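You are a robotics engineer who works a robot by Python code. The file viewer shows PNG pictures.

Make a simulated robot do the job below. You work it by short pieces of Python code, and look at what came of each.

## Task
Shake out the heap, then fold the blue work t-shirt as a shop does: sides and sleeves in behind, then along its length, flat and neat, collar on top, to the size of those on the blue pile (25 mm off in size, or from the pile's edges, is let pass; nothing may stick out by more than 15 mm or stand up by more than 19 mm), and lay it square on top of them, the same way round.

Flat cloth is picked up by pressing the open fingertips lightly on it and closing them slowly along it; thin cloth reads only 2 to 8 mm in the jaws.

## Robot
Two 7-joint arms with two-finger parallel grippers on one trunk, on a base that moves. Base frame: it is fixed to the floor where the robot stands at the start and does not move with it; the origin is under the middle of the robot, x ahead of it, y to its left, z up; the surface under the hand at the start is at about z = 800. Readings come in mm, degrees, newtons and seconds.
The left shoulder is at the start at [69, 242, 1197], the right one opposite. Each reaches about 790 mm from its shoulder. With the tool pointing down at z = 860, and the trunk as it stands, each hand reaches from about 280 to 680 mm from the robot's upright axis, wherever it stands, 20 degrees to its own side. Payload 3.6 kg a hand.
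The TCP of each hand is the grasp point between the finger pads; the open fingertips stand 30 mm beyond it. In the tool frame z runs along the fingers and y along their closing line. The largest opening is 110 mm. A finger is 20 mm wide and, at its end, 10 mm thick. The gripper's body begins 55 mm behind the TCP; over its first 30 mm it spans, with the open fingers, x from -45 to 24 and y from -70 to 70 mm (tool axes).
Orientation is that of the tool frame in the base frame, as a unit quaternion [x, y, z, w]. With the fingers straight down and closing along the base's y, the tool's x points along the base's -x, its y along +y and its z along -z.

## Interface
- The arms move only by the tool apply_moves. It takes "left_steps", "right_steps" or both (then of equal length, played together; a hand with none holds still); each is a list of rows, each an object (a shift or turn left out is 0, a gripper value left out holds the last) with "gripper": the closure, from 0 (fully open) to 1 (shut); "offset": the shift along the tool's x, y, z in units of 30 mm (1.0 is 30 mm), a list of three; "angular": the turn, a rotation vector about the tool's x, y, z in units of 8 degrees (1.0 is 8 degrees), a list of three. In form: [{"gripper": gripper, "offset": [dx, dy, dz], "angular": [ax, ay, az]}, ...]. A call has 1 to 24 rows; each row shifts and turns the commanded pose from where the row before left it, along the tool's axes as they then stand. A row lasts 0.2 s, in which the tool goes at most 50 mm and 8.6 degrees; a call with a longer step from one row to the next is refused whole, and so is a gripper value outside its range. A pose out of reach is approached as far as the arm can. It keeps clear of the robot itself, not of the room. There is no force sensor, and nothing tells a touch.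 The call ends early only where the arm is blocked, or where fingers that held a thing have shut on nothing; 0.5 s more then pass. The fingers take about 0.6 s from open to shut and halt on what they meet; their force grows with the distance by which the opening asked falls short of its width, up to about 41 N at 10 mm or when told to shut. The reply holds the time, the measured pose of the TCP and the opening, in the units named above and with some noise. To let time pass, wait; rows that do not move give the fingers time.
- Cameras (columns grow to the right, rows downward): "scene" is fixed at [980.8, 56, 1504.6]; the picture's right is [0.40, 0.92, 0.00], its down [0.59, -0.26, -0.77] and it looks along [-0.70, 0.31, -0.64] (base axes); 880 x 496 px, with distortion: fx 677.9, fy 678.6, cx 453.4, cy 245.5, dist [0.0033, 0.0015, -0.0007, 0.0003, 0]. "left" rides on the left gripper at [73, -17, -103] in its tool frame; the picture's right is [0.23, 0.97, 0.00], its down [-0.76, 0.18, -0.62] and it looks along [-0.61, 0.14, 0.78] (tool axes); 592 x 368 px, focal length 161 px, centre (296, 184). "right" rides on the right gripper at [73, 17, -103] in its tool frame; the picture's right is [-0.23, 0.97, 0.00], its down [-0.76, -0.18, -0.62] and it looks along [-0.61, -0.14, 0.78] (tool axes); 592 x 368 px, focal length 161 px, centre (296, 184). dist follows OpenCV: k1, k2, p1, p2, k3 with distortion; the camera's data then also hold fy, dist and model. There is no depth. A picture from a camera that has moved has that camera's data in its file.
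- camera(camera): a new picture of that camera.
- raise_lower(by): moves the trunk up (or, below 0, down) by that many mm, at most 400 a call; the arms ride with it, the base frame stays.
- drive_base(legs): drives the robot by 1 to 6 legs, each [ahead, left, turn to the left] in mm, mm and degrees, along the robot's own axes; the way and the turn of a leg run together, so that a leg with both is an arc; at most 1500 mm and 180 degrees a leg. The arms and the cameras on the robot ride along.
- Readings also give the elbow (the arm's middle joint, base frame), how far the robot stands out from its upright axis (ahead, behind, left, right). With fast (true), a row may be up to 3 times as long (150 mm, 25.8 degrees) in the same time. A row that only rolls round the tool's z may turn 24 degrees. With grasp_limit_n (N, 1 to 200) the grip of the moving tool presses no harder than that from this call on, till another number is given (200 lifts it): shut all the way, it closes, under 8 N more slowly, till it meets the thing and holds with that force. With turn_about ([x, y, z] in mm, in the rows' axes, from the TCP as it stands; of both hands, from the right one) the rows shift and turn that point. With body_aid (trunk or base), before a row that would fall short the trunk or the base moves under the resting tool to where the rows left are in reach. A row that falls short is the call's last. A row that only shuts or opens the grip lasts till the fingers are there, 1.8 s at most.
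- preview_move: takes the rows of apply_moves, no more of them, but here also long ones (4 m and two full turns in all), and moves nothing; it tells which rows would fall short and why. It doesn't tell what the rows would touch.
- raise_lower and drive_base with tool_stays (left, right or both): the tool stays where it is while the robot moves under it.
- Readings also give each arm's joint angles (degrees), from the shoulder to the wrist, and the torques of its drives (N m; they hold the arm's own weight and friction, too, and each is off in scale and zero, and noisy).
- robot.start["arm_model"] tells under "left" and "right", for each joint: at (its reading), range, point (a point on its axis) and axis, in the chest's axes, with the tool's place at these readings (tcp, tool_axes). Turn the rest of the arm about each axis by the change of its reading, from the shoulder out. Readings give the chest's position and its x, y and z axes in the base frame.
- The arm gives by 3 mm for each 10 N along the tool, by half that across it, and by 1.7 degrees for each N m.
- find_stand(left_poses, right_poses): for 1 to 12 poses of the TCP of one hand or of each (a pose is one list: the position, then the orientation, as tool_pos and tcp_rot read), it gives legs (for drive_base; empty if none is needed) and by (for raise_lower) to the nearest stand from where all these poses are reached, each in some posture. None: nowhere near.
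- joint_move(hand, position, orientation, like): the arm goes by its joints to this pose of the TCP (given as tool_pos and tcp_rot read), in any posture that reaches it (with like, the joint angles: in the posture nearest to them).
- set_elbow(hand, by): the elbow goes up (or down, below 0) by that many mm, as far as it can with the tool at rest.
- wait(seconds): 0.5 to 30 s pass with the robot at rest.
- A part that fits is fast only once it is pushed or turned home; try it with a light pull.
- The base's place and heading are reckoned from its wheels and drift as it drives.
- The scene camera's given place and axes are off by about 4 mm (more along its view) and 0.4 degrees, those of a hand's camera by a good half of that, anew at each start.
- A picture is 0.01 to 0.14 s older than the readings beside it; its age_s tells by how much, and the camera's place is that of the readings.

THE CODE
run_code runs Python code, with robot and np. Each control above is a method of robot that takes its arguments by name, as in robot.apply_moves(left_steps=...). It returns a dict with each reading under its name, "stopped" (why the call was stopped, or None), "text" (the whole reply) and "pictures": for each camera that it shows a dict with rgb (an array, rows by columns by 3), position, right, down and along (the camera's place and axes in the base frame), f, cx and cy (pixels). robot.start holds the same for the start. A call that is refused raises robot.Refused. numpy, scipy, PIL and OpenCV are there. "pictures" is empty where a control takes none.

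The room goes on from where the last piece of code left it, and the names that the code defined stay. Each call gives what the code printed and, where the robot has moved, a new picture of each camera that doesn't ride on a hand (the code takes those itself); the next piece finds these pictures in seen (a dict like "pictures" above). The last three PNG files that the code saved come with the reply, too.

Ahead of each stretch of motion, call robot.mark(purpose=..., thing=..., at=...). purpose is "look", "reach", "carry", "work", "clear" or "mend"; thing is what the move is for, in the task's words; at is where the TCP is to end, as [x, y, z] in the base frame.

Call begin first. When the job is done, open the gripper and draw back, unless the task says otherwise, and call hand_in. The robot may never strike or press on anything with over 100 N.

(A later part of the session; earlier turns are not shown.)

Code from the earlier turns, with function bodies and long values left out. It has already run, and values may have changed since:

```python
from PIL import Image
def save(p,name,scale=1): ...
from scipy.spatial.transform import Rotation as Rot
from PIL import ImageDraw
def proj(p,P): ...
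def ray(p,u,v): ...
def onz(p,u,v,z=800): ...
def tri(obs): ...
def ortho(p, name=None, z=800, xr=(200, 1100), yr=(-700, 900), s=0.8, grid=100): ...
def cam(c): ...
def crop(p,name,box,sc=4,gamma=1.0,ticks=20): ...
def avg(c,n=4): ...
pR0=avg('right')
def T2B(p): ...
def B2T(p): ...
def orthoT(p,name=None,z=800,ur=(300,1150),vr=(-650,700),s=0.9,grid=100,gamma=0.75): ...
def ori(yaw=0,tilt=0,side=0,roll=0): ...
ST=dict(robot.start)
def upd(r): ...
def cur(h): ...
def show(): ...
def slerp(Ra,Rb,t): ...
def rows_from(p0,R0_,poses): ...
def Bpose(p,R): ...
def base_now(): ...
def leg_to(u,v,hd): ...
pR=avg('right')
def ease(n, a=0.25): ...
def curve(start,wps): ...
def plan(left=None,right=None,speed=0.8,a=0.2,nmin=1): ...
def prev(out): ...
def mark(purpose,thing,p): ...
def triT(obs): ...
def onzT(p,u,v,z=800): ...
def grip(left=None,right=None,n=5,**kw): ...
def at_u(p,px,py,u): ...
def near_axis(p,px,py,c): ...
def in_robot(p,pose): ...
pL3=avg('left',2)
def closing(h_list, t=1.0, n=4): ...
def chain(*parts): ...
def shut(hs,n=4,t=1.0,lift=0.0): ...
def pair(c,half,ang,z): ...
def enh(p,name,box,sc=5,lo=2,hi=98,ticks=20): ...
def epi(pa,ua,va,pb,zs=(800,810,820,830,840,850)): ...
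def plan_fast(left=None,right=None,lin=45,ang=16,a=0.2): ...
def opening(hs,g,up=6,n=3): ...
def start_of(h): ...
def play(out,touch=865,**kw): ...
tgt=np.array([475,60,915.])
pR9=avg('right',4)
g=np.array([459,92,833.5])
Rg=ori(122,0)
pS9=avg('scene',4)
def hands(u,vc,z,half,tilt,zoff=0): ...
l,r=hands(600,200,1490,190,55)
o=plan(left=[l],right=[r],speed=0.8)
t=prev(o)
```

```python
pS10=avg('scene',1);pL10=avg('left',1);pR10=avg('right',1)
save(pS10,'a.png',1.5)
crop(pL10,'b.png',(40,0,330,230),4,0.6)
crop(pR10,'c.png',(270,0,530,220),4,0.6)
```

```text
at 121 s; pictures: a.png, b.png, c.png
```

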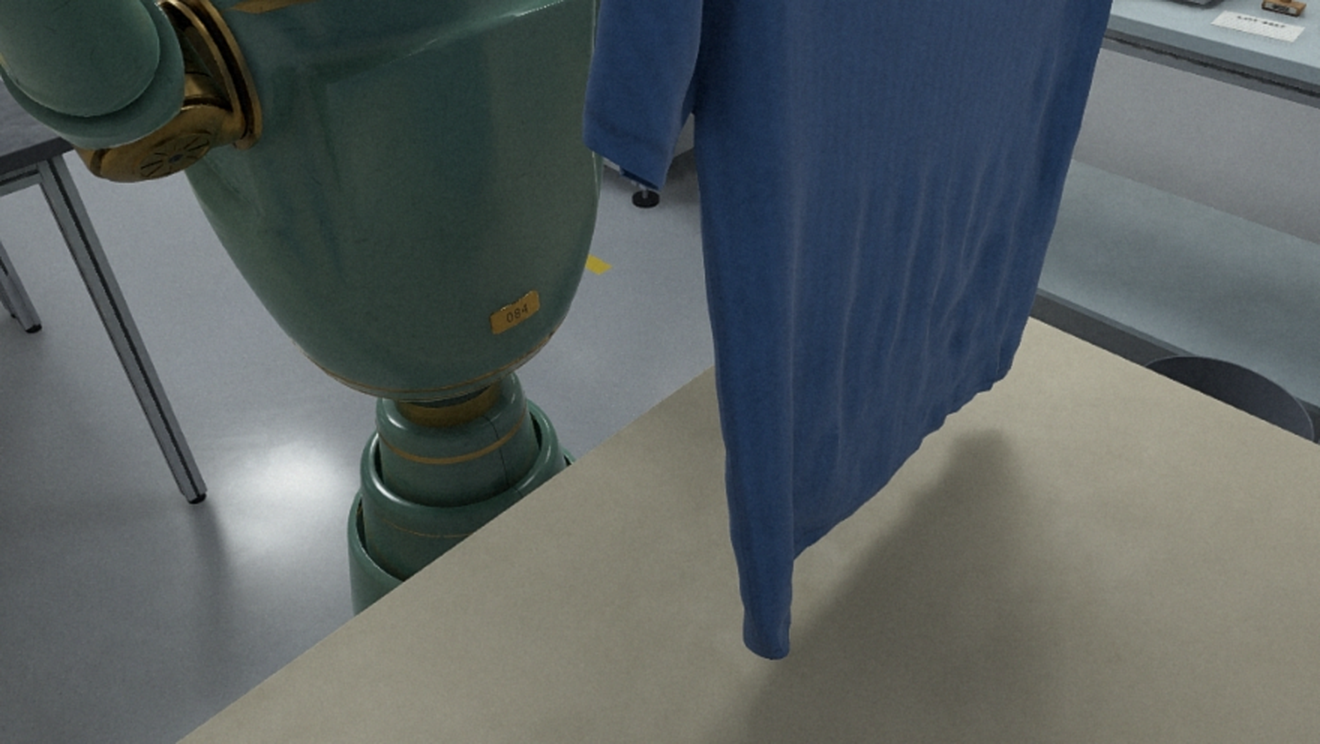

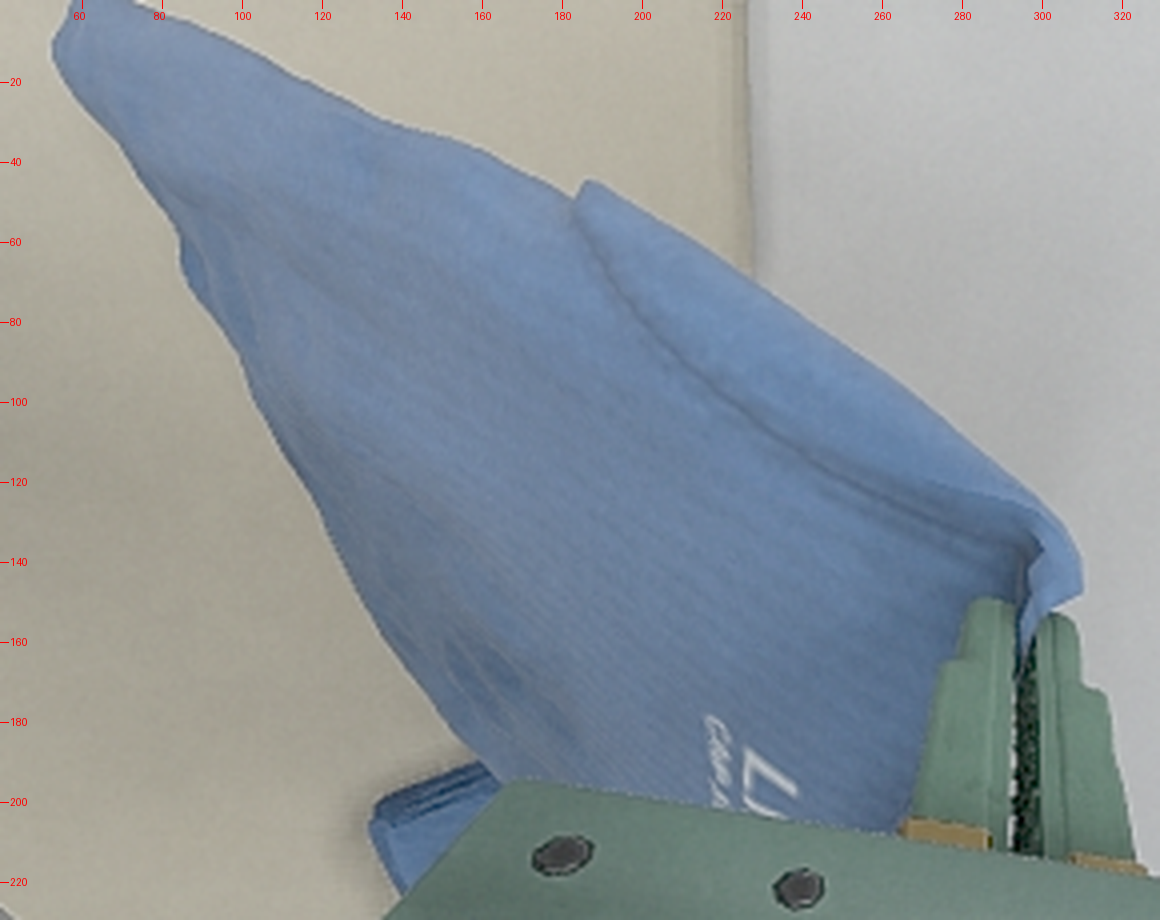

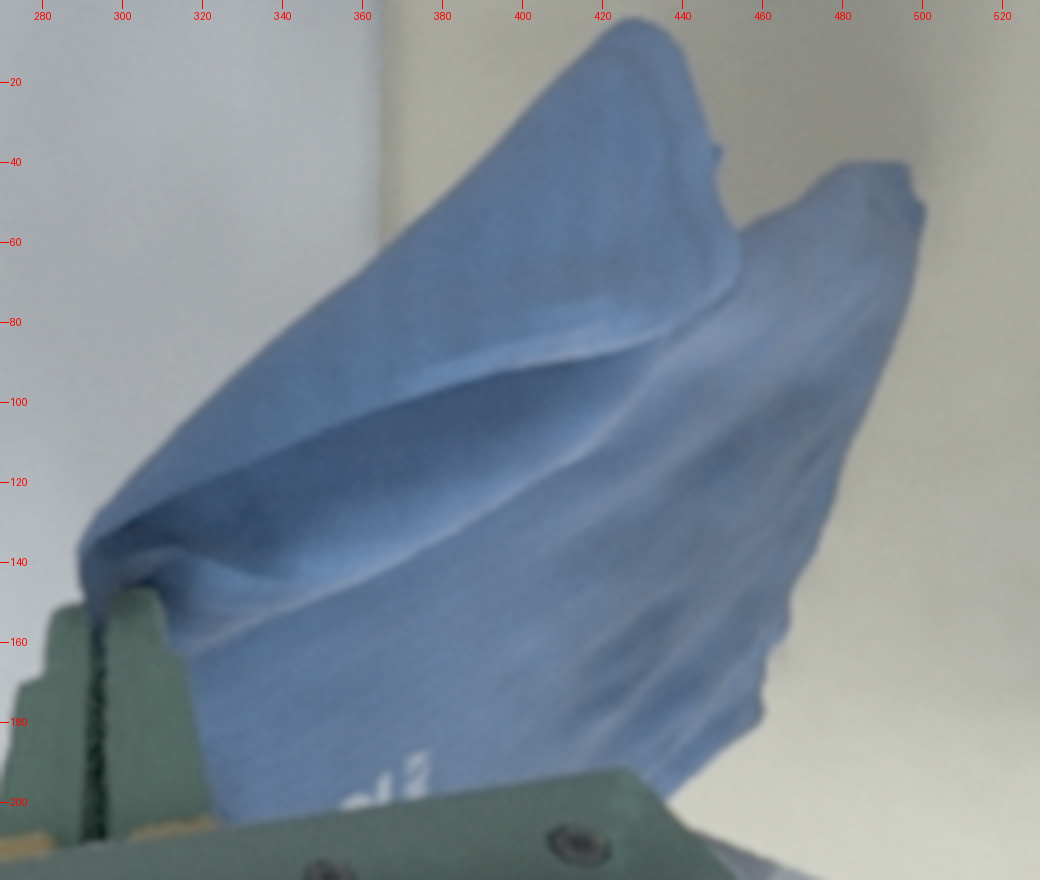

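```python
print('R hem',triT([(pS10,510,439),(pR10,488,40)]),triT([(pS10,497,428),(pR10,500,52)]))
print('L hem',triT([(pS10,675,246),(pL10,55,8)]),triT([(pS10,675,246),(pR10,460,178)]))
print('mid',[at_u(pS10,x,y,620) for x,y in[(530,372),(580,331),(620,290),(660,259)]])
print('R cuff',triT([(pS10,438,126),(pR10,430,5)]),triT([(pS10,391,97),(pR10,453,65)]))
```

```text
R hem (array([670.9,  16.3, 867.4]), array([7.5, 7.5])) (array([642.5,  41.5, 837.5]), array([0.5, 0.5]))
L hem (array([626.6, 431.6, 866.7]), array([18.1, 18.1])) (array([622. , 442.4, 840.4]), array([24.7, 24.7]))
mid [array([620., 131., 840.]), array([620., 242., 827.]), array([620., 338., 836.]), array([620., 455., 820.])]
R cuff (array([ 636.4,  -62.3, 1271.7]), array([14.7, 14.7])) (array([ 585.7,  -26.1, 1270.1]), array([10.2, 10.2]))
at 121 s; pictures: none, as the robot has not moved
```

```python
print('wall',onzT(pL10,227,20),onzT(pL10,228,60),onzT(pR10,366,10),onzT(pR10,367,55))
def virt(poses,stand,dz=0):
    """poses (table frame) as they would stand to the robot at stand (u,v,heading) with the trunk dz higher, mapped to the present stand"""
    b,h=base_now(); A=Rot.from_euler('z',h-stand[2],degrees=True).as_matrix()
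    return [(A@(np.asarray(p[0],float)-[stand[0],stand[1],dz])+[b[0],b[1],0],A@p[1])+tuple(p[2:]) for p in poses]
def reach_ok(L,R,stand,dz=0):
    kw={}
    if L: kw['left_poses']=[Bpose(p[0],p[1]) for p in virt(L,stand,dz)]
    if R: kw['right_poses']=[Bpose(p[0],p[1]) for p in virt(R,stand,dz)]
    return robot.find_stand(**kw)['text'].replace('\n',' | ')[:120]
def tips(u,vc,z,half,tilt):
    t=np.radians(tilt); return hands(u-25*np.sin(t),vc,z+25*np.cos(t),half,tilt)
for dz in (0,100,150):
    P=[tips(1015,235,1470,190,80),tips(970,235,1395,190,75),tips(780,235,1230,190,55)]
    print(dz,reach_ok([p[0] for p in P],[p[1] for p in P],(205,235,0),dz))
    for tl in (0,15,30):
        P=[tips(350,235,812,190,tl)]
        print('  end',tl,reach_ok([p[0] for p in P],[p[1] for p in P],(90,235,0),dz),'|',reach_ok([p[0] for p in P],[p[1] for p in P],(40,235,0),dz))
```

```text
wall [1057.3  504.9  800. ] [1058.1  380.1  800. ] [1054.8 -137.5  800. ] [1044.8   -1.8  800. ]
0 legs: [[150.0, 0.0, 0.0]] | by: 0.0
  end 0 legs: [] | by: 0.0 | legs: [] | by: 0.0
  end 15 legs: [] | by: 100.0 | legs: [] | by: 0.0
  end 30 legs: [] | by: 100.0 | legs: [] | by: 0.0
100 legs: [[75.0, 0.0, 0.0]] | by: 100.0
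  end 0 legs: [] | by: 0.0 | legs: [] | by: 0.0
  end 15 legs: [] | by: 0.0 | legs: [] | by: 0.0
  end 30 legs: [] | by: 0.0 | legs: [] | by: 0.0
150 legs: [[75.0, 0.0, 0.0]] | by: 0.0
  end 0 legs: [] | by: 0.0 | legs: [] | by: 0.0
  end 15 legs: [] | by: 0.0 | legs: [] | by: 0.0
  end 30 legs: [] | by: 0.0 | legs: [] | by: 0.0
at 121 s; pictures: scene
```

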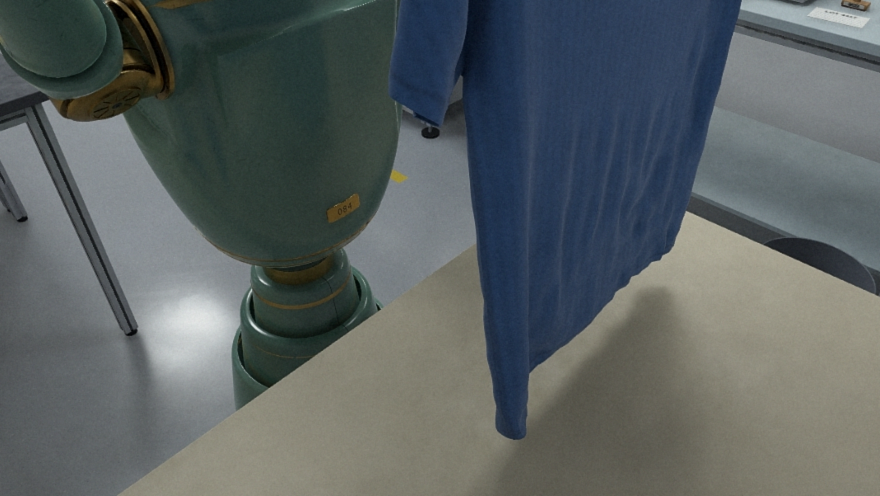

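```python
def pv(L,R,stand=None,dz=0):
    if stand is not None:
        L=virt(L,stand,dz) if L else L; R=virt(R,stand,dz) if R else R
    kw={}
    for h,P in(('left',L),('right',R)):
        if P:
            s=start_of(h); kw[h+'_steps']=rows_from(s[0],s[1],[(p[0],p[1]) for p in P])
    return robot.preview_move(**kw)['text'].replace('\n',' | ')
for dz in (0,100,200):
  for tl in (75,90,105):
    best=None
    for uu in range(900,1060,15):
        P=[tips(800,235,1470,190,70),tips(uu,235,1460,190,tl)]
        t=pv([p[0] for p in P],[p[1] for p in P],(205,235,0),dz)
        if 'every row' in t: best=uu
        else: break
    print(dz,tl,best,t[:150])
```

```text
0 75 990 left hand would fall short: row 2 (row 2: the arm is stretched; short by 17.0 mm and 0.0 degrees; the last pose is in reach with the trunk moved by 50
0 90 1020 left hand would fall short: row 2 (row 2: the arm is stretched; short by 8.0 mm and 1.0 degrees; the last pose is in reach with the trunk moved by 50.
0 105 1035 left hand would fall short: row 2 (row 2: the arm is stretched; short by 7.0 mm and 1.0 degrees; no clear posture reaches the last pose from here; it 
100 75 1035 left hand would fall short: row 2 (row 2: the arm is stretched; short by 11.0 mm and 0.0 degrees; no clear posture reaches the last pose from here; it
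100 90 1050 every row is in reach
100 105 1050 every row is in reach
200 75 1050 every row is in reach
200 90 1050 every row is in reach
200 105 1050 every row is in reach
at 121 s; pictures: scene
```

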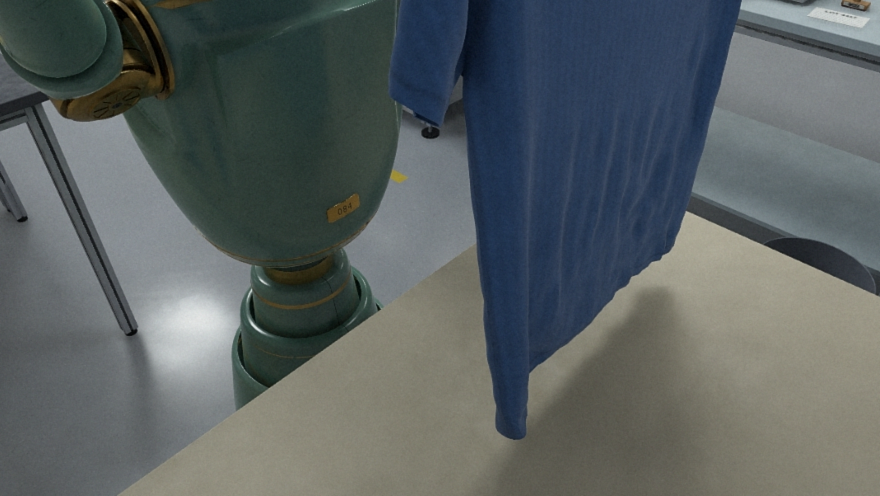

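```python
def laypath(vc=235,uend=360,tend=10,u0=1015):
    W=[(u0,1455,88),(u0-30,1400,84),(890,1325,75),(760,1220,60),(620,1100,45),(490,975,30),(400,880,18),(uend,822,tend)]
    return [tips(u,vc,z,190,t) for u,z,t in W]
for bu,dz in ((150,200),(165,150),(165,200),(175,100),(150,250)):
    P=[tips(800,235,1480,190,70)]+laypath()
    print(bu,dz,pv([p[0] for p in P],[p[1] for p in P],(bu,235,0),dz)[:330])
```

```text
150 200 every row is in reach
165 150 every row is in reach
165 200 every row is in reach
175 100 left hand would fall short: row 6, 7, 8, 9 (row 6: joint 4 at its end (1 is at the shoulder); short by 13.0 mm and 1.0 degrees; another posture of the arm reaches the last pose; with body_aid the robot looks for a place from which the rows are in reach) | right hand would fall short: row 6, 7, 8, 9 (row 6: joint 4 at its end (1 
150 250 every row is in reach
at 121 s; pictures: scene
```

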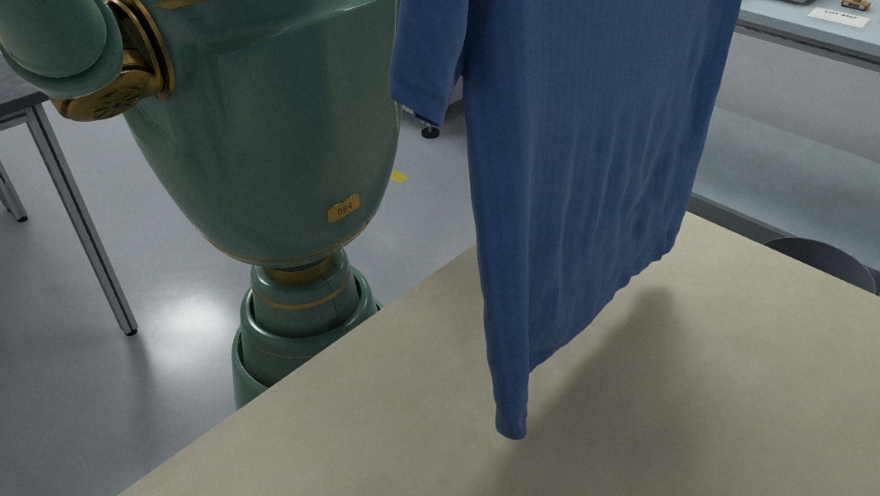

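```python
mark('work','take a stand to lay the t-shirt out flat',cur('right')[0])
r=upd(robot.raise_lower(by=200,tool_stays='both')); print(r['stopped']); show()
r=upd(robot.drive_base(legs=[leg_to(155,235,0)],tool_stays='both')); print(r['stopped']); show()
LAST={'left':None,'right':None}
```

```text
None
left [ 600.6  391.3 1489.2] z [ 0.82 -0.   -0.58] y [0.58 0.   0.82] gap 3.1 q [ 110.   57.  -72.  116.  100. -105.    0.] elb [ 319.  617. 1468.]
right [ 599.9    9.1 1488.3] z [ 0.82  0.   -0.58] y [-0.58  0.   -0.82] gap 2.4 q [ 118.   34.  -82.  112.  101. -111.   22.] elb [ 383. -264. 1523.]
base [111.  132.1] 0.1 chest [ 119.  129. 1398.] trunk [-513.0, 250.0] t 124.7 stopped None
None
left [ 601.8  392.3 1490.2] z [ 0.82 -0.   -0.58] y [0.58 0.   0.82] gap 3.1 q [ 119.   43.  -79.  122.  108. -115.   25.] elb [ 400.  668. 1519.]
right [ 601.6   10.6 1489.6] z [ 0.82  0.   -0.58] y [-0.58  0.   -0.82] gap 2.4 q [ 118.   55.  -77.  125.  107. -110.   14.] elb [ 363. -247. 1496.]
base [154.5 232.1] 0.1 chest [ 164.  233. 1398.] trunk [-512.0, 251.0] t 127.9 stopped None
at 128 s; pictures: scene
```

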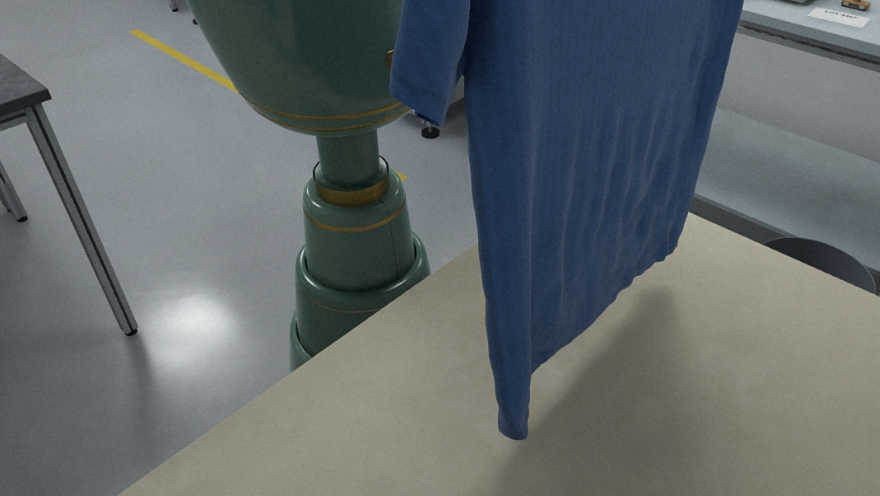

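```python
print(ST['chest axes'])
for bu in (154.5,175,190):
  for u0 in (990,1005,1020):
    P=[tips(800,235,1480,190,70)]+laypath(u0=u0,uend=368)
    print(bu,u0,pv([p[0] for p in P],[p[1] for p in P],(bu,232.1,0.1),0)[:200])
```

```text
[[0.9187, 0.3943, -0.0244], [-0.3944, 0.9189, 0.0002], [0.0225, 0.0094, 0.9997]]
154.5 990 every row is in reach
154.5 1005 left hand would fall short: row 2 (row 2: the arm is stretched; short by 10.0 mm and 1.0 degrees; another posture of the arm reaches the last pose; with body_aid the robot looks for a place from which
154.5 1020 left hand would fall short: row 2, 3 (row 2: the arm is stretched; short by 26.0 mm and 2.0 degrees; another posture of the arm reaches the last pose; with body_aid the robot looks for a place from wh
175 990 every row is in reach
175 1005 every row is in reach
175 1020 left hand would fall short: row 2 (row 2: the arm is stretched; short by 4.0 mm and 0.0 degrees; another posture of the arm reaches the last pose; with body_aid the robot looks for a place from which 
190 990 every row is in reach
190 1005 every row is in reach
190 1020 every row is in reach
at 129 s; pictures: scene
```

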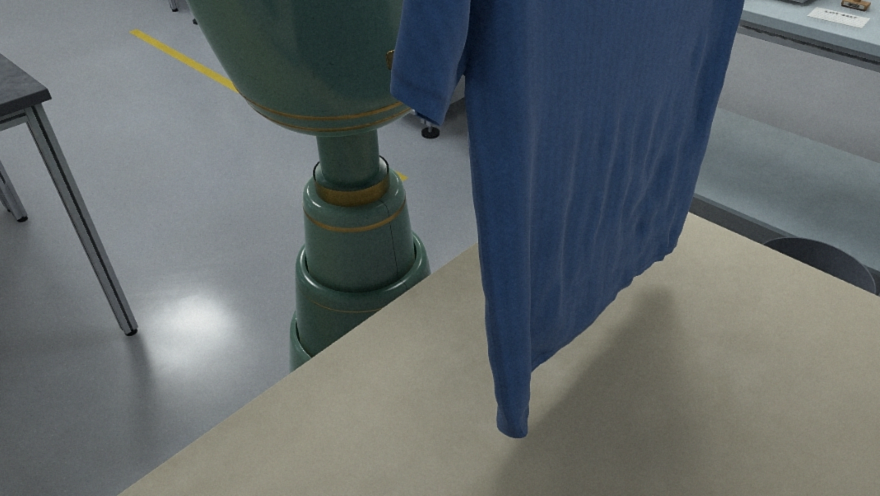

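```python
import matplotlib; matplotlib.use('Agg'); import matplotlib.pyplot as plt
def simchain(way,L=635,N=26,cd=1.0,mu=0.5,dt=0.002,u_start=622,z_start=1475,extra=0.8,it=30):
    T=np.arange(len(way)+1)*0.2; W=np.vstack([[u_start,z_start],way])
    x=np.stack([np.full(N,u_start,float),z_start-np.linspace(0,L,N)],1); v=np.zeros_like(x); l=L/(N-1)
    h=W[0].copy(); hist=[]; w=np.ones(N);w[0]=0
    for k in range(int((T[-1]+extra)/dt)):
        t=k*dt; aim=np.array([np.interp(t,T,W[:,0]),np.interp(t,T,W[:,1])]); h+=(aim-h)*dt/0.1
        tg=np.gradient(x,axis=0); tg/=np.linalg.norm(tg,axis=1)[:,None]+1e-9; nn=np.stack([-tg[:,1],tg[:,0]],1)
        vn=(v*nn).sum(1); a=-(cd*1.7e-3*np.abs(vn)*vn+0.2*vn)[:,None]*nn; a[:,1]-=9810
        c=x[:-2]-2*x[1:-1]+x[2:]; kb=9810*22**3/l**4
        a[:-2]-=kb*c;a[1:-1]+=2*kb*c;a[2:]-=kb*c
        v+=a*dt; p=x+v*dt; p[0]=h
        pen=np.zeros(N)
        for _ in range(it):
            for s in(0,1):
                i=np.arange(s,N-1,2); d=p[i+1]-p[i]; n=np.linalg.norm(d,axis=1); cc=((n-l)/n/(w[i]+w[i+1]))[:,None]*d
                p[i]+=cc*w[i,None]; p[i+1]-=cc*w[i+1,None]
            q=np.where((p[:,0]>365),np.maximum(802-p[:,1],0),0)*w; p[:,1]+=q; pen+=q
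            if _==0 or _==it//2:
                du=p[:,0]-x[:,0]; p[:,0]-=np.sign(du)*np.minimum(np.abs(du),mu*pen); pen[:]=0
            p[:,0]=np.minimum(p[:,0],1053)
        v=(p-x)/dt; x=p
        if k%100==0: hist.append(x.copy())
    hist.append(x.copy()); return hist
way=np.array([[640,1485],[685,1490],[750,1492],[825,1490],[895,1485],[950,1475],[980,1455],[985,1420],[965,1375],[925,1325],[875,1272],[820,1220],[765,1168],[710,1116],[655,1064],[602,1014],[552,966],[505,922],[463,884],[427,854],[398,834],[378,822],[368,817]],float)
fig,ax=plt.subplots(2,2,figsize=(14,12))
for a,(cd,mu) in zip(ax.ravel(),[(0,0.4),(1,0.4),(2.5,0.4),(1,0.8)]):
    H=simchain(way,cd=cd,mu=mu,it=16)
    for x in H: a.plot(x[:,0],x[:,1],lw=0.8)
    a.plot(H[-1][:,0],H[-1][:,1],'k.-'); a.set_aspect('equal'); a.set_title(f'cd {cd} mu {mu} hem {H[-1][-1].round()} max {max(x[:,0].max() for x in H):.0f}')
plt.tight_layout();plt.savefig('sim.png',dpi=80)
```

```text
Traceback (most recent call last):
  File "code54", line 2, in <module>
    import matplotlib; matplotlib.use('Agg'); import matplotlib.pyplot as plt
    ^^^^^^^^^^^^^^^^^
ModuleNotFoundError: No module named 'matplotlib'
at 129 s; pictures: none, as the robot has not moved
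```

```python
def simchain(way,L=635,N=26,cd=1.0,mu=0.5,dt=0.002,u_start=622,z_start=1475,extra=0.8,it=16):
    T=np.arange(len(way)+1)*0.2; W=np.vstack([[u_start,z_start],way])
    x=np.stack([np.full(N,u_start,float),z_start-np.linspace(0,L,N)],1); v=np.zeros_like(x); l=L/(N-1)
    h=W[0].copy(); hist=[]; w=np.ones(N);w[0]=0
    I=[np.arange(s,N-1,2) for s in(0,1)]
    for k in range(int((T[-1]+extra)/dt)):
        t=k*dt; aim=np.array([np.interp(t,T,W[:,0]),np.interp(t,T,W[:,1])]); h+=(aim-h)*dt/0.1
        tg=np.gradient(x,axis=0); tg/=np.linalg.norm(tg,axis=1)[:,None]+1e-9; nn=np.stack([-tg[:,1],tg[:,0]],1)
        vn=(v*nn).sum(1); a=-(cd*1.7e-3*np.abs(vn)*vn+0.2*vn)[:,None]*nn; a[:,1]-=9810
        c=x[:-2]-2*x[1:-1]+x[2:]; kb=9810*22**3/l**4
        a[:-2]-=kb*c;a[1:-1]+=2*kb*c;a[2:]-=kb*c
        v+=a*dt; p=x+v*dt; p[0]=h
        pen=np.zeros(N); used=np.zeros(N)
        for _ in range(it):
            for i in I:
                d=p[i+1]-p[i]; n=np.linalg.norm(d,axis=1); cc=((n-l)/n/(w[i]+w[i+1]))[:,None]*d
                p[i]+=cc*w[i,None]; p[i+1]-=cc*w[i+1,None]
            q=np.where((p[:,0]>365),np.maximum(802-p[:,1],0),0)*w; p[:,1]+=q; pen+=q
            du=p[:,0]-x[:,0]; nu=np.clip(used+du,-mu*pen,mu*pen); p[:,0]-=nu-used; used=nu
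            p[:,0]=np.minimum(p[:,0],1053)
        v=(p-x)/dt; x=p
        if k%100==0: hist.append(x.copy())
    hist.append(x.copy()); return hist
def drawsims(way,cases,name='sim.png',**kw):
    I=Image.new('RGB',(1240,1200),'white');d=ImageDraw.Draw(I)
    for j,(cd,mu) in enumerate(cases):
        H=simchain(way,cd=cd,mu=mu,**kw); ox,oy=(j%2)*620,(j//2)*600
        f=lambda x:[(ox+(a-300)*0.78,oy+590-(b-780)*0.78) for a,b in x]
        for i,x in enumerate(H): d.line(f(x),fill=(int(255*i/len(H)),100,255-int(255*i/len(H))))
        d.line(f(H[-1]),fill='black',width=2)
        s=f'cd {cd} mu {mu} hem {H[-1][-1].round()} max {max(x[:,0].max() for x in H):.0f} top {H[-1][:,1].max():.0f}';d.text((ox+10,oy+5),s,fill='black');print(s)
    I.save(name)
way=np.array([[640,1485],[685,1490],[750,1492],[825,1490],[895,1485],[950,1475],[980,1455],[985,1420],[965,1375],[925,1325],[875,1272],[820,1220],[765,1168],[710,1116],[655,1064],[602,1014],[552,966],[505,922],[463,884],[427,854],[398,834],[378,822],[368,817]],float)
drawsims(way,[(0,0.4),(1,0.4),(2.5,0.4),(1,0.8)])
```

```text
cd 0 mu 0.4 hem [1001.  802.] max 1053 top 817
cd 1 mu 0.4 hem [1001.  802.] max 1053 top 817
cd 2.5 mu 0.4 hem [951. 802.] max 1053 top 817
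cd 1 mu 0.8 hem [1002.  802.] max 1053 top 817
at 129 s; pictures: sim.png
```

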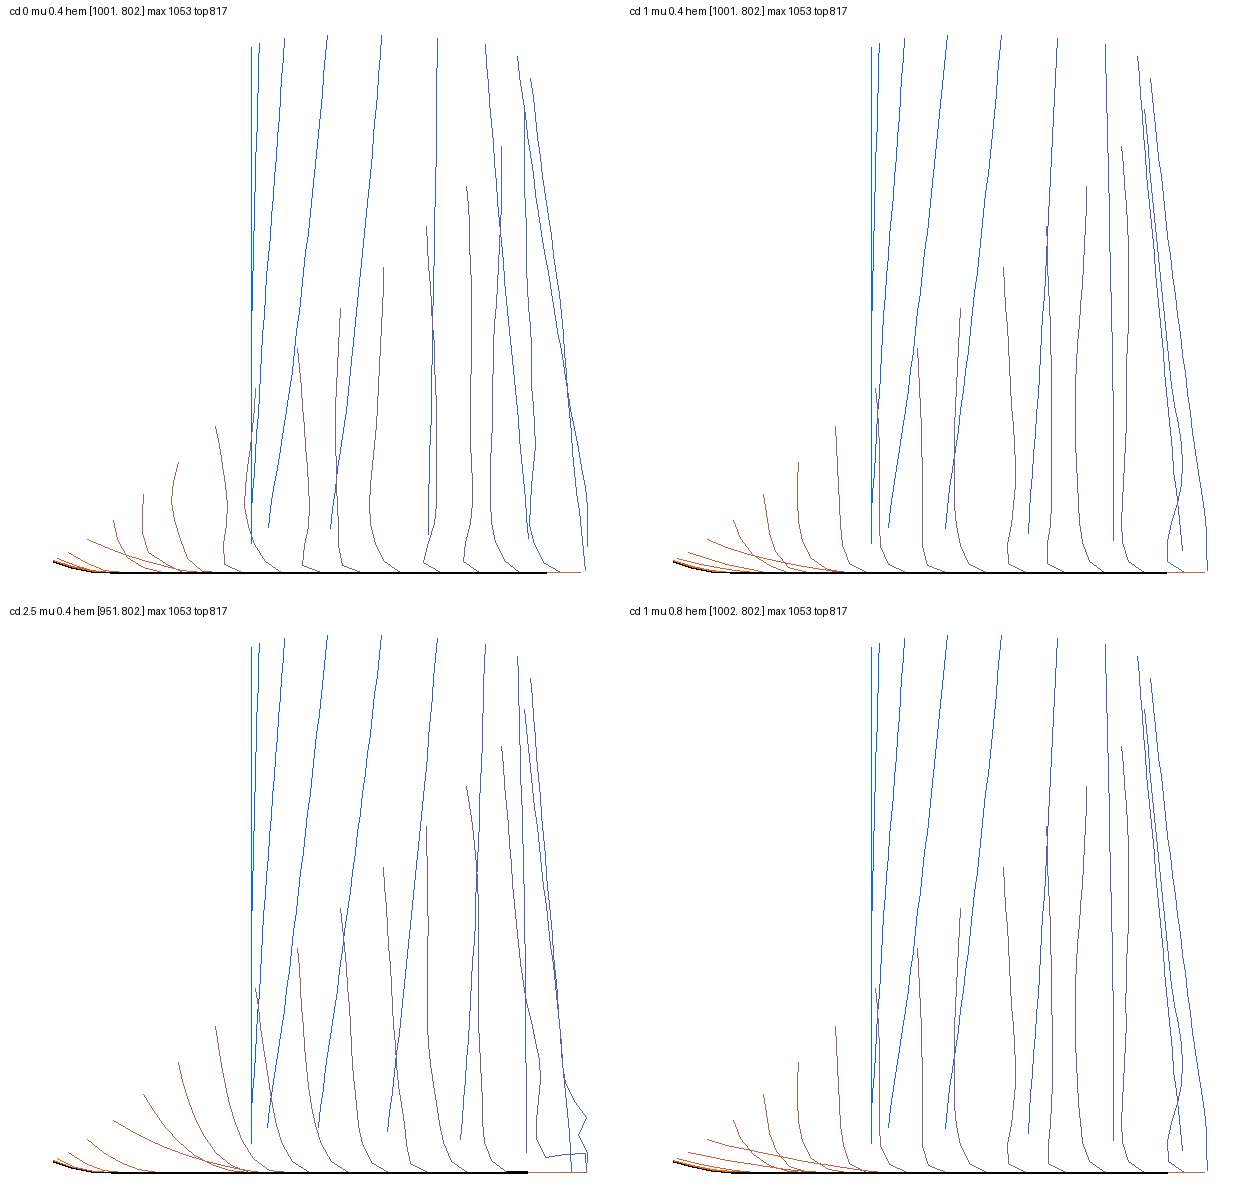

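```python
way=np.array([[640,1485],[685,1492],[750,1497],[825,1499],[895,1499],[950,1494],[978,1482],[983,1462],[965,1427],[927,1380],[878,1328],[822,1274],[762,1218],[700,1160],[640,1102],[583,1045],[530,990],[483,940],[443,896],[411,861],[388,836],[374,822],[368,817]],float)
drawsims(way,[(0,0.3),(1,0.3),(2.5,0.4),(4,0.8)])
tl=np.interp(np.arange(len(way)),[0,6,8,len(way)-1],[58,88,86,12])
vc=np.interp(np.arange(len(way)),[0,6,len(way)],[204,235,235])
P=[tips(w[0],c,w[1],191,t) for w,c,t in zip(way,vc,tl)]
o={'left':[p[0]+(1.0,) for p in P],'right':[p[1]+(1.0,) for p in P]}
print(prev(o))
```

```text
cd 0 mu 0.3 hem [978. 802.] max 1053 top 827
cd 1 mu 0.3 hem [1001.  802.] max 1053 top 817
cd 2.5 mu 0.4 hem [1001.  802.] max 1048 top 817
cd 4 mu 0.8 hem [1002.  802.] max 1043 top 817
every row is in reach
at 129 s; pictures: scene, sim.png
```

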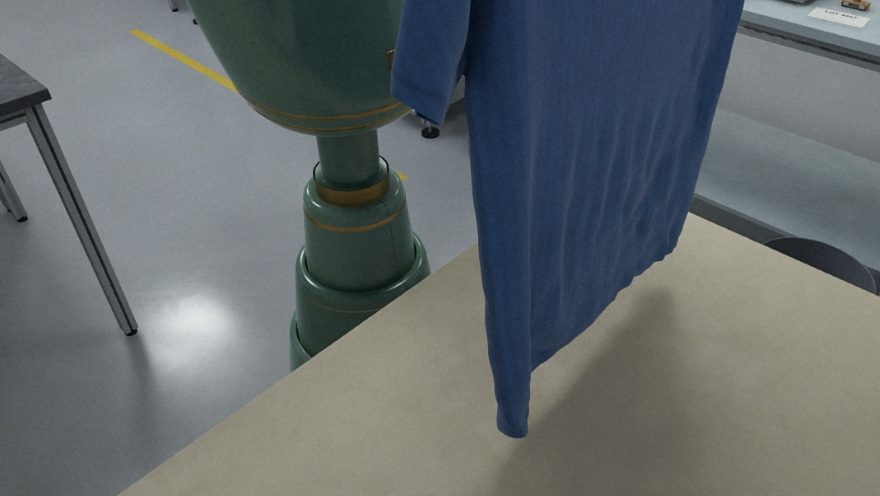

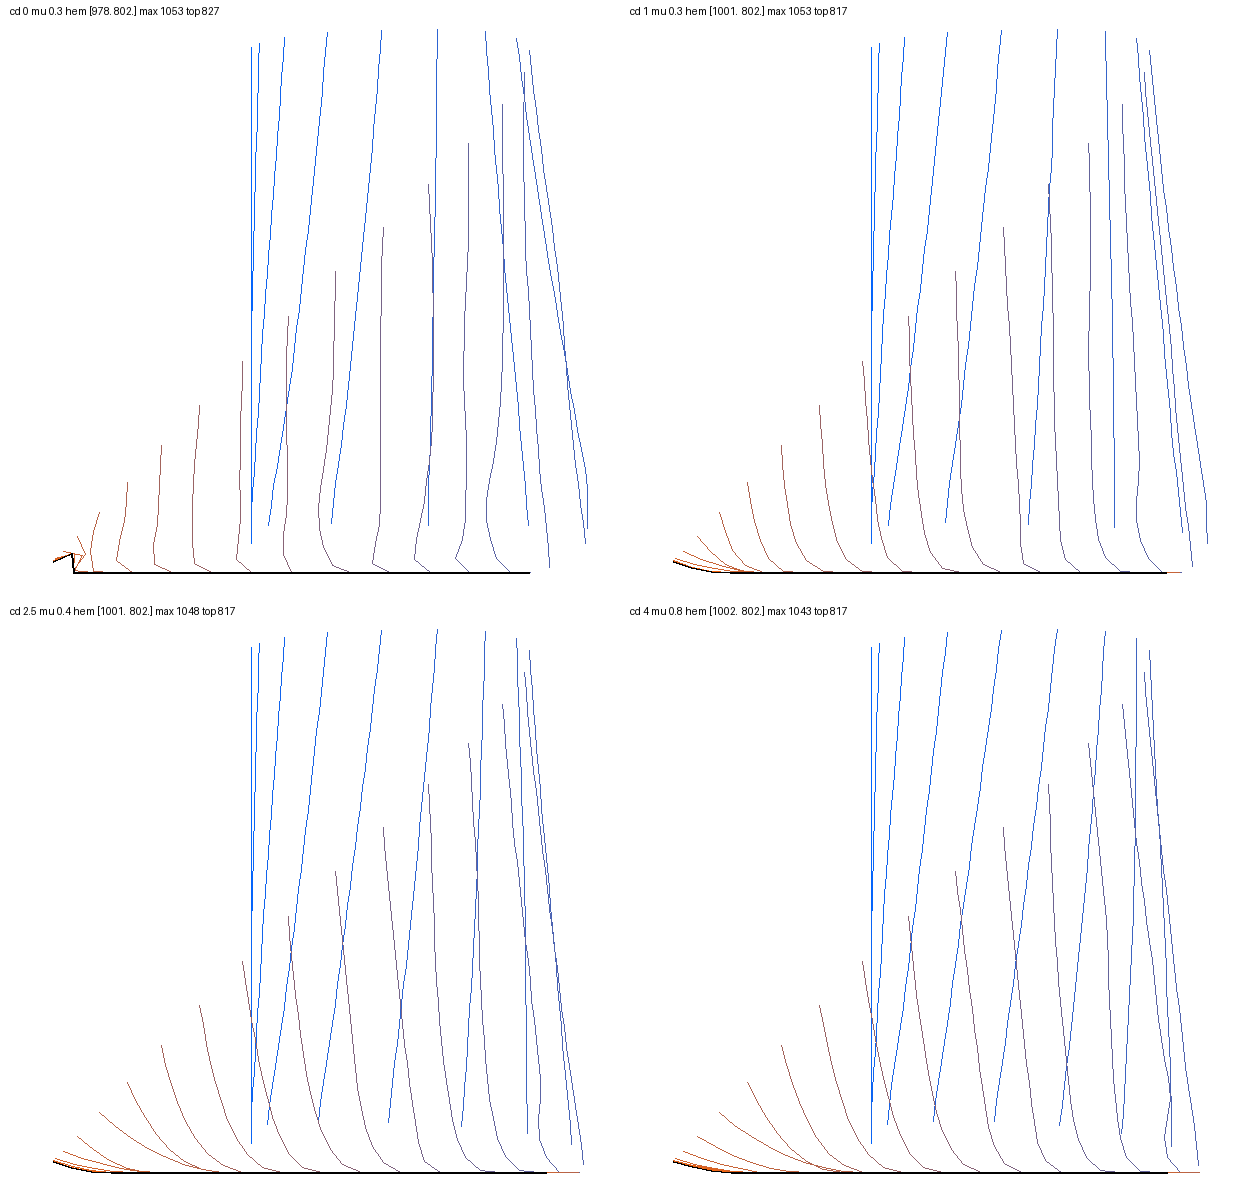

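```python
mark('work','swing the t-shirt out and lay it flat, print down',o['right'][-1][0])
play(o,fast=True); show()
pS11=avg('scene',4);pL11=avg('left',2);pR11=avg('right',2)
orthoT(pS11,'a.png',z=805,ur=(300,1060),vr=(-150,630),s=1.4,grid=50,gamma=0.55)
save(pL11,'left.png',2);save(pR11,'right.png',2)
```

```text
left [362.4 426.7 842.5] z [ 0.21  0.   -0.98] y [ 0.98 -0.    0.21] gap 3.1 q [  31.   44. -101.  109.   32.  -75.   24.] elb [ 299.  670. 1182.]
right [362.4  44.  842. ] z [ 0.21  0.   -0.98] y [-0.98 -0.   -0.21] gap 2.4 q [  32.   43. -103.  108.   31.  -75.   26.] elb [ 304. -201. 1182.]
base [154.5 232.1] 0.1 chest [ 164.  234. 1399.] trunk [-512.0, 251.0] t 133.9 stopped None
at 135 s; pictures: scene, a.png, left.png, right.png
```

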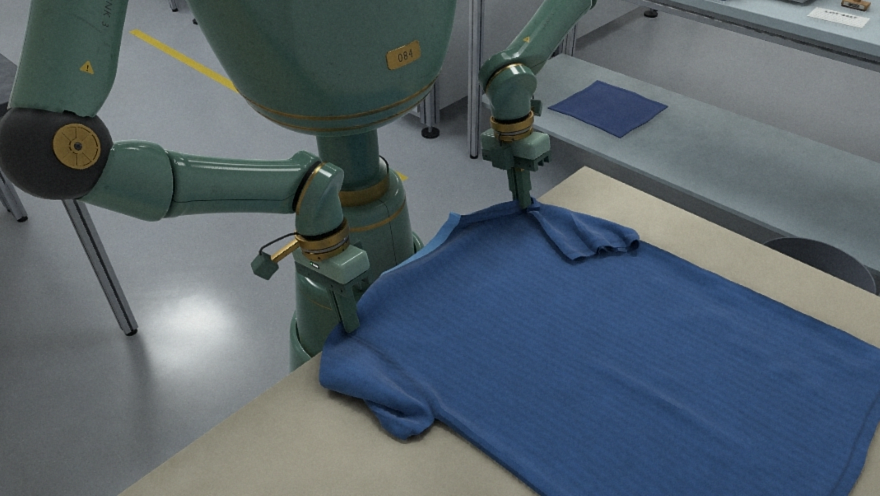

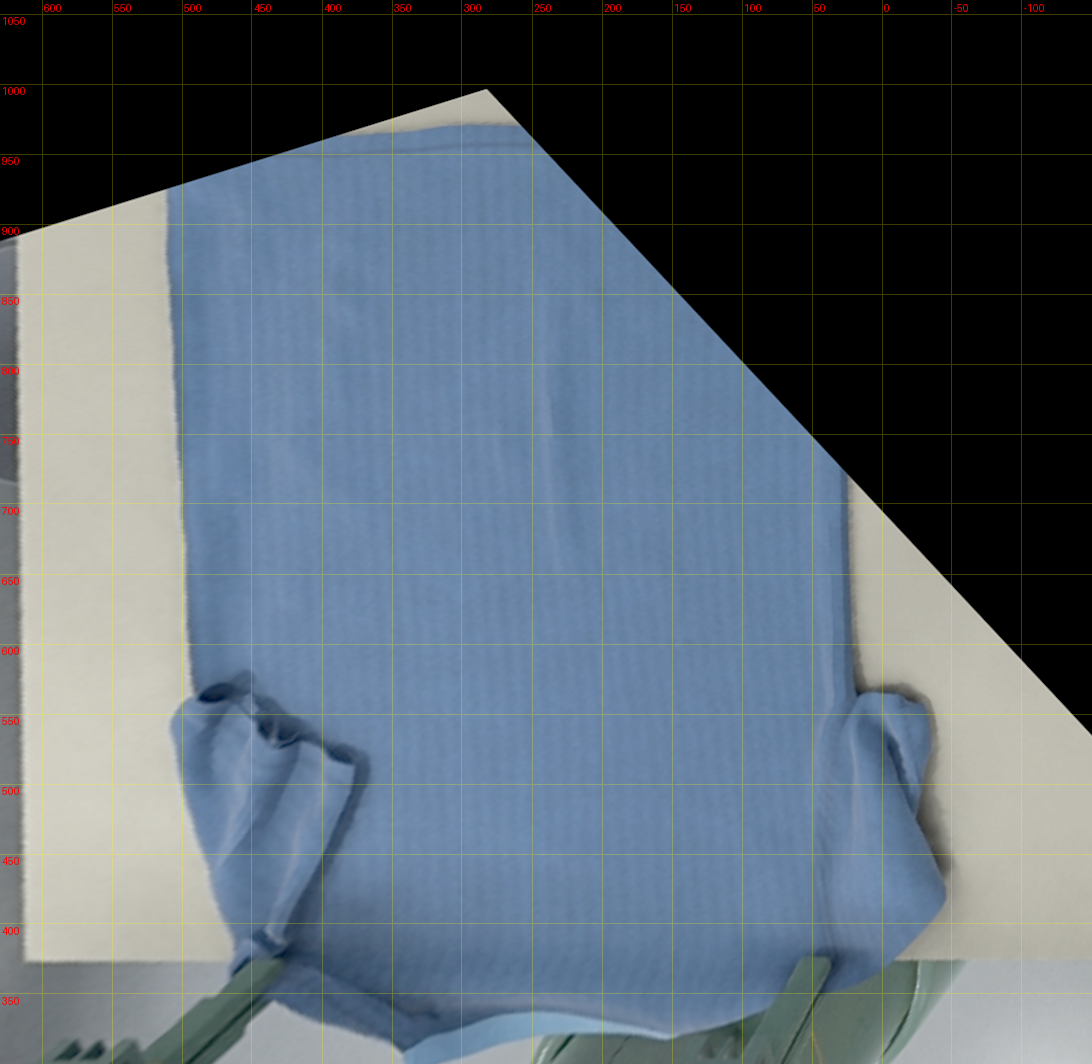

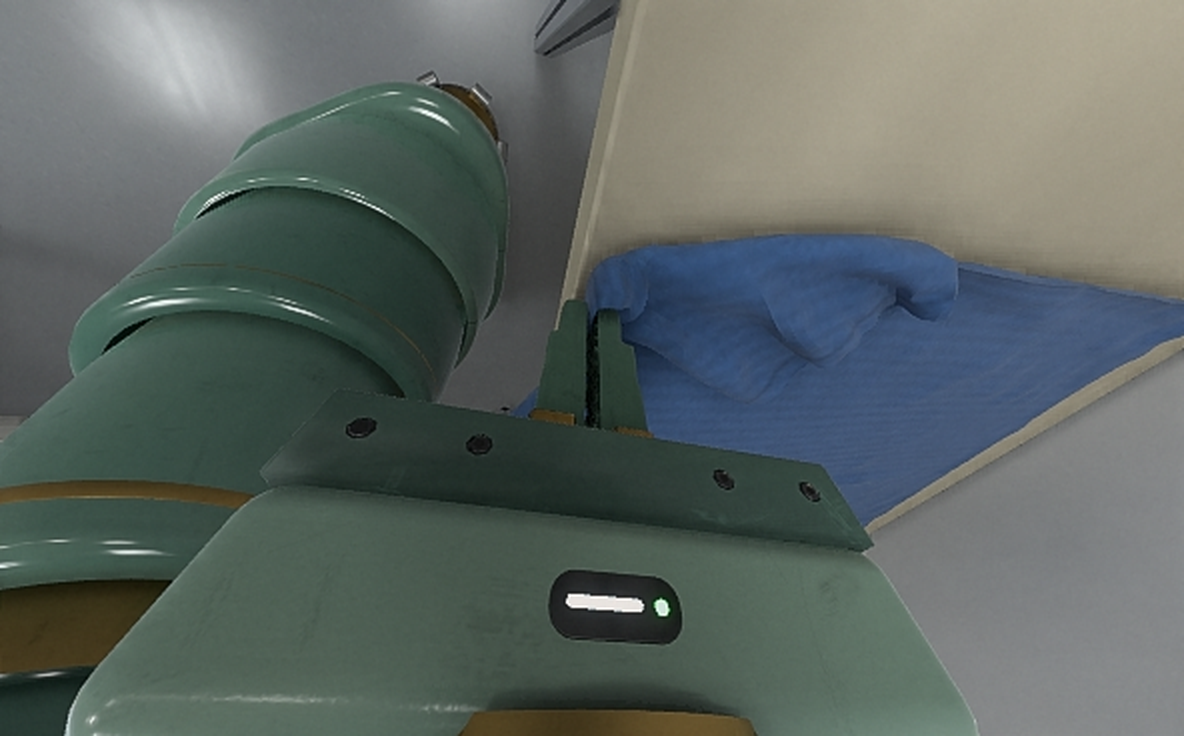

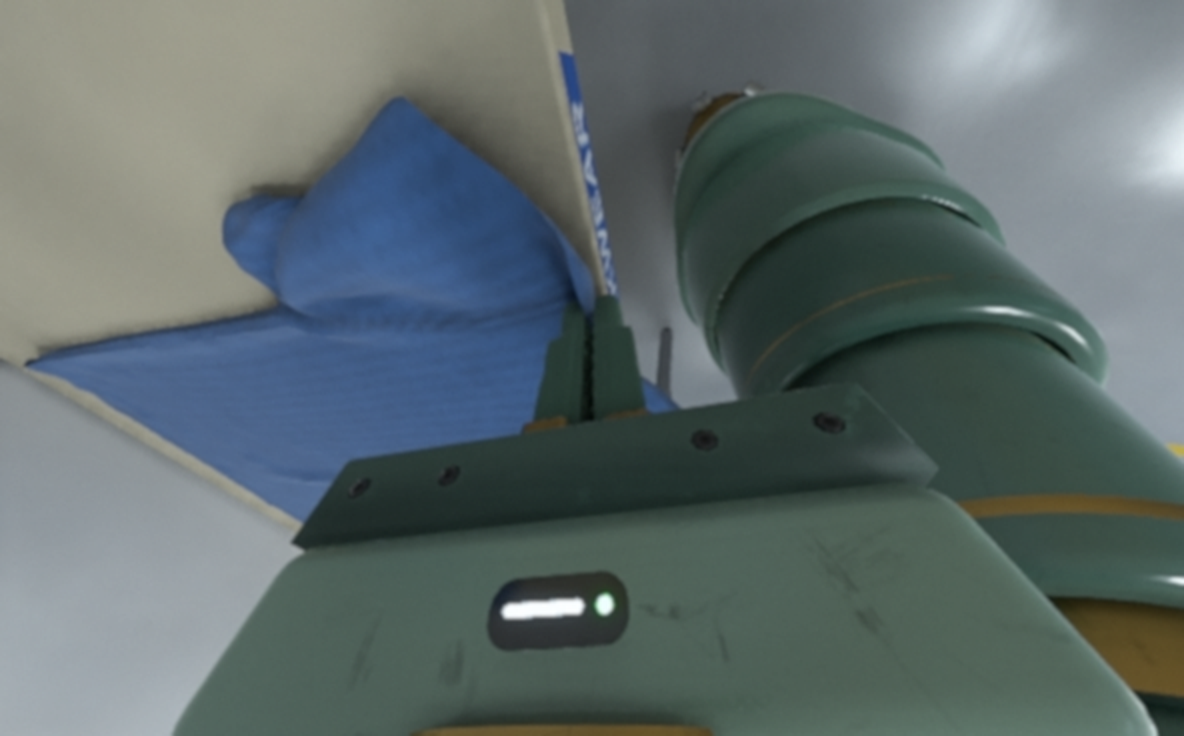

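```python
pS11=avg('scene',10);pL11=avg('left',4);pR11=avg('right',4)
crop(pS11,'a.png',(300,250,480,450),5.5,0.45)
crop(pS11,'b.png',(430,170,660,290),5.5,0.45)
enh(pS11,'c.png',(300,250,480,450),5.5,1,99.5)
```

```text
at 135 s; pictures: a.png, b.png, c.png
```

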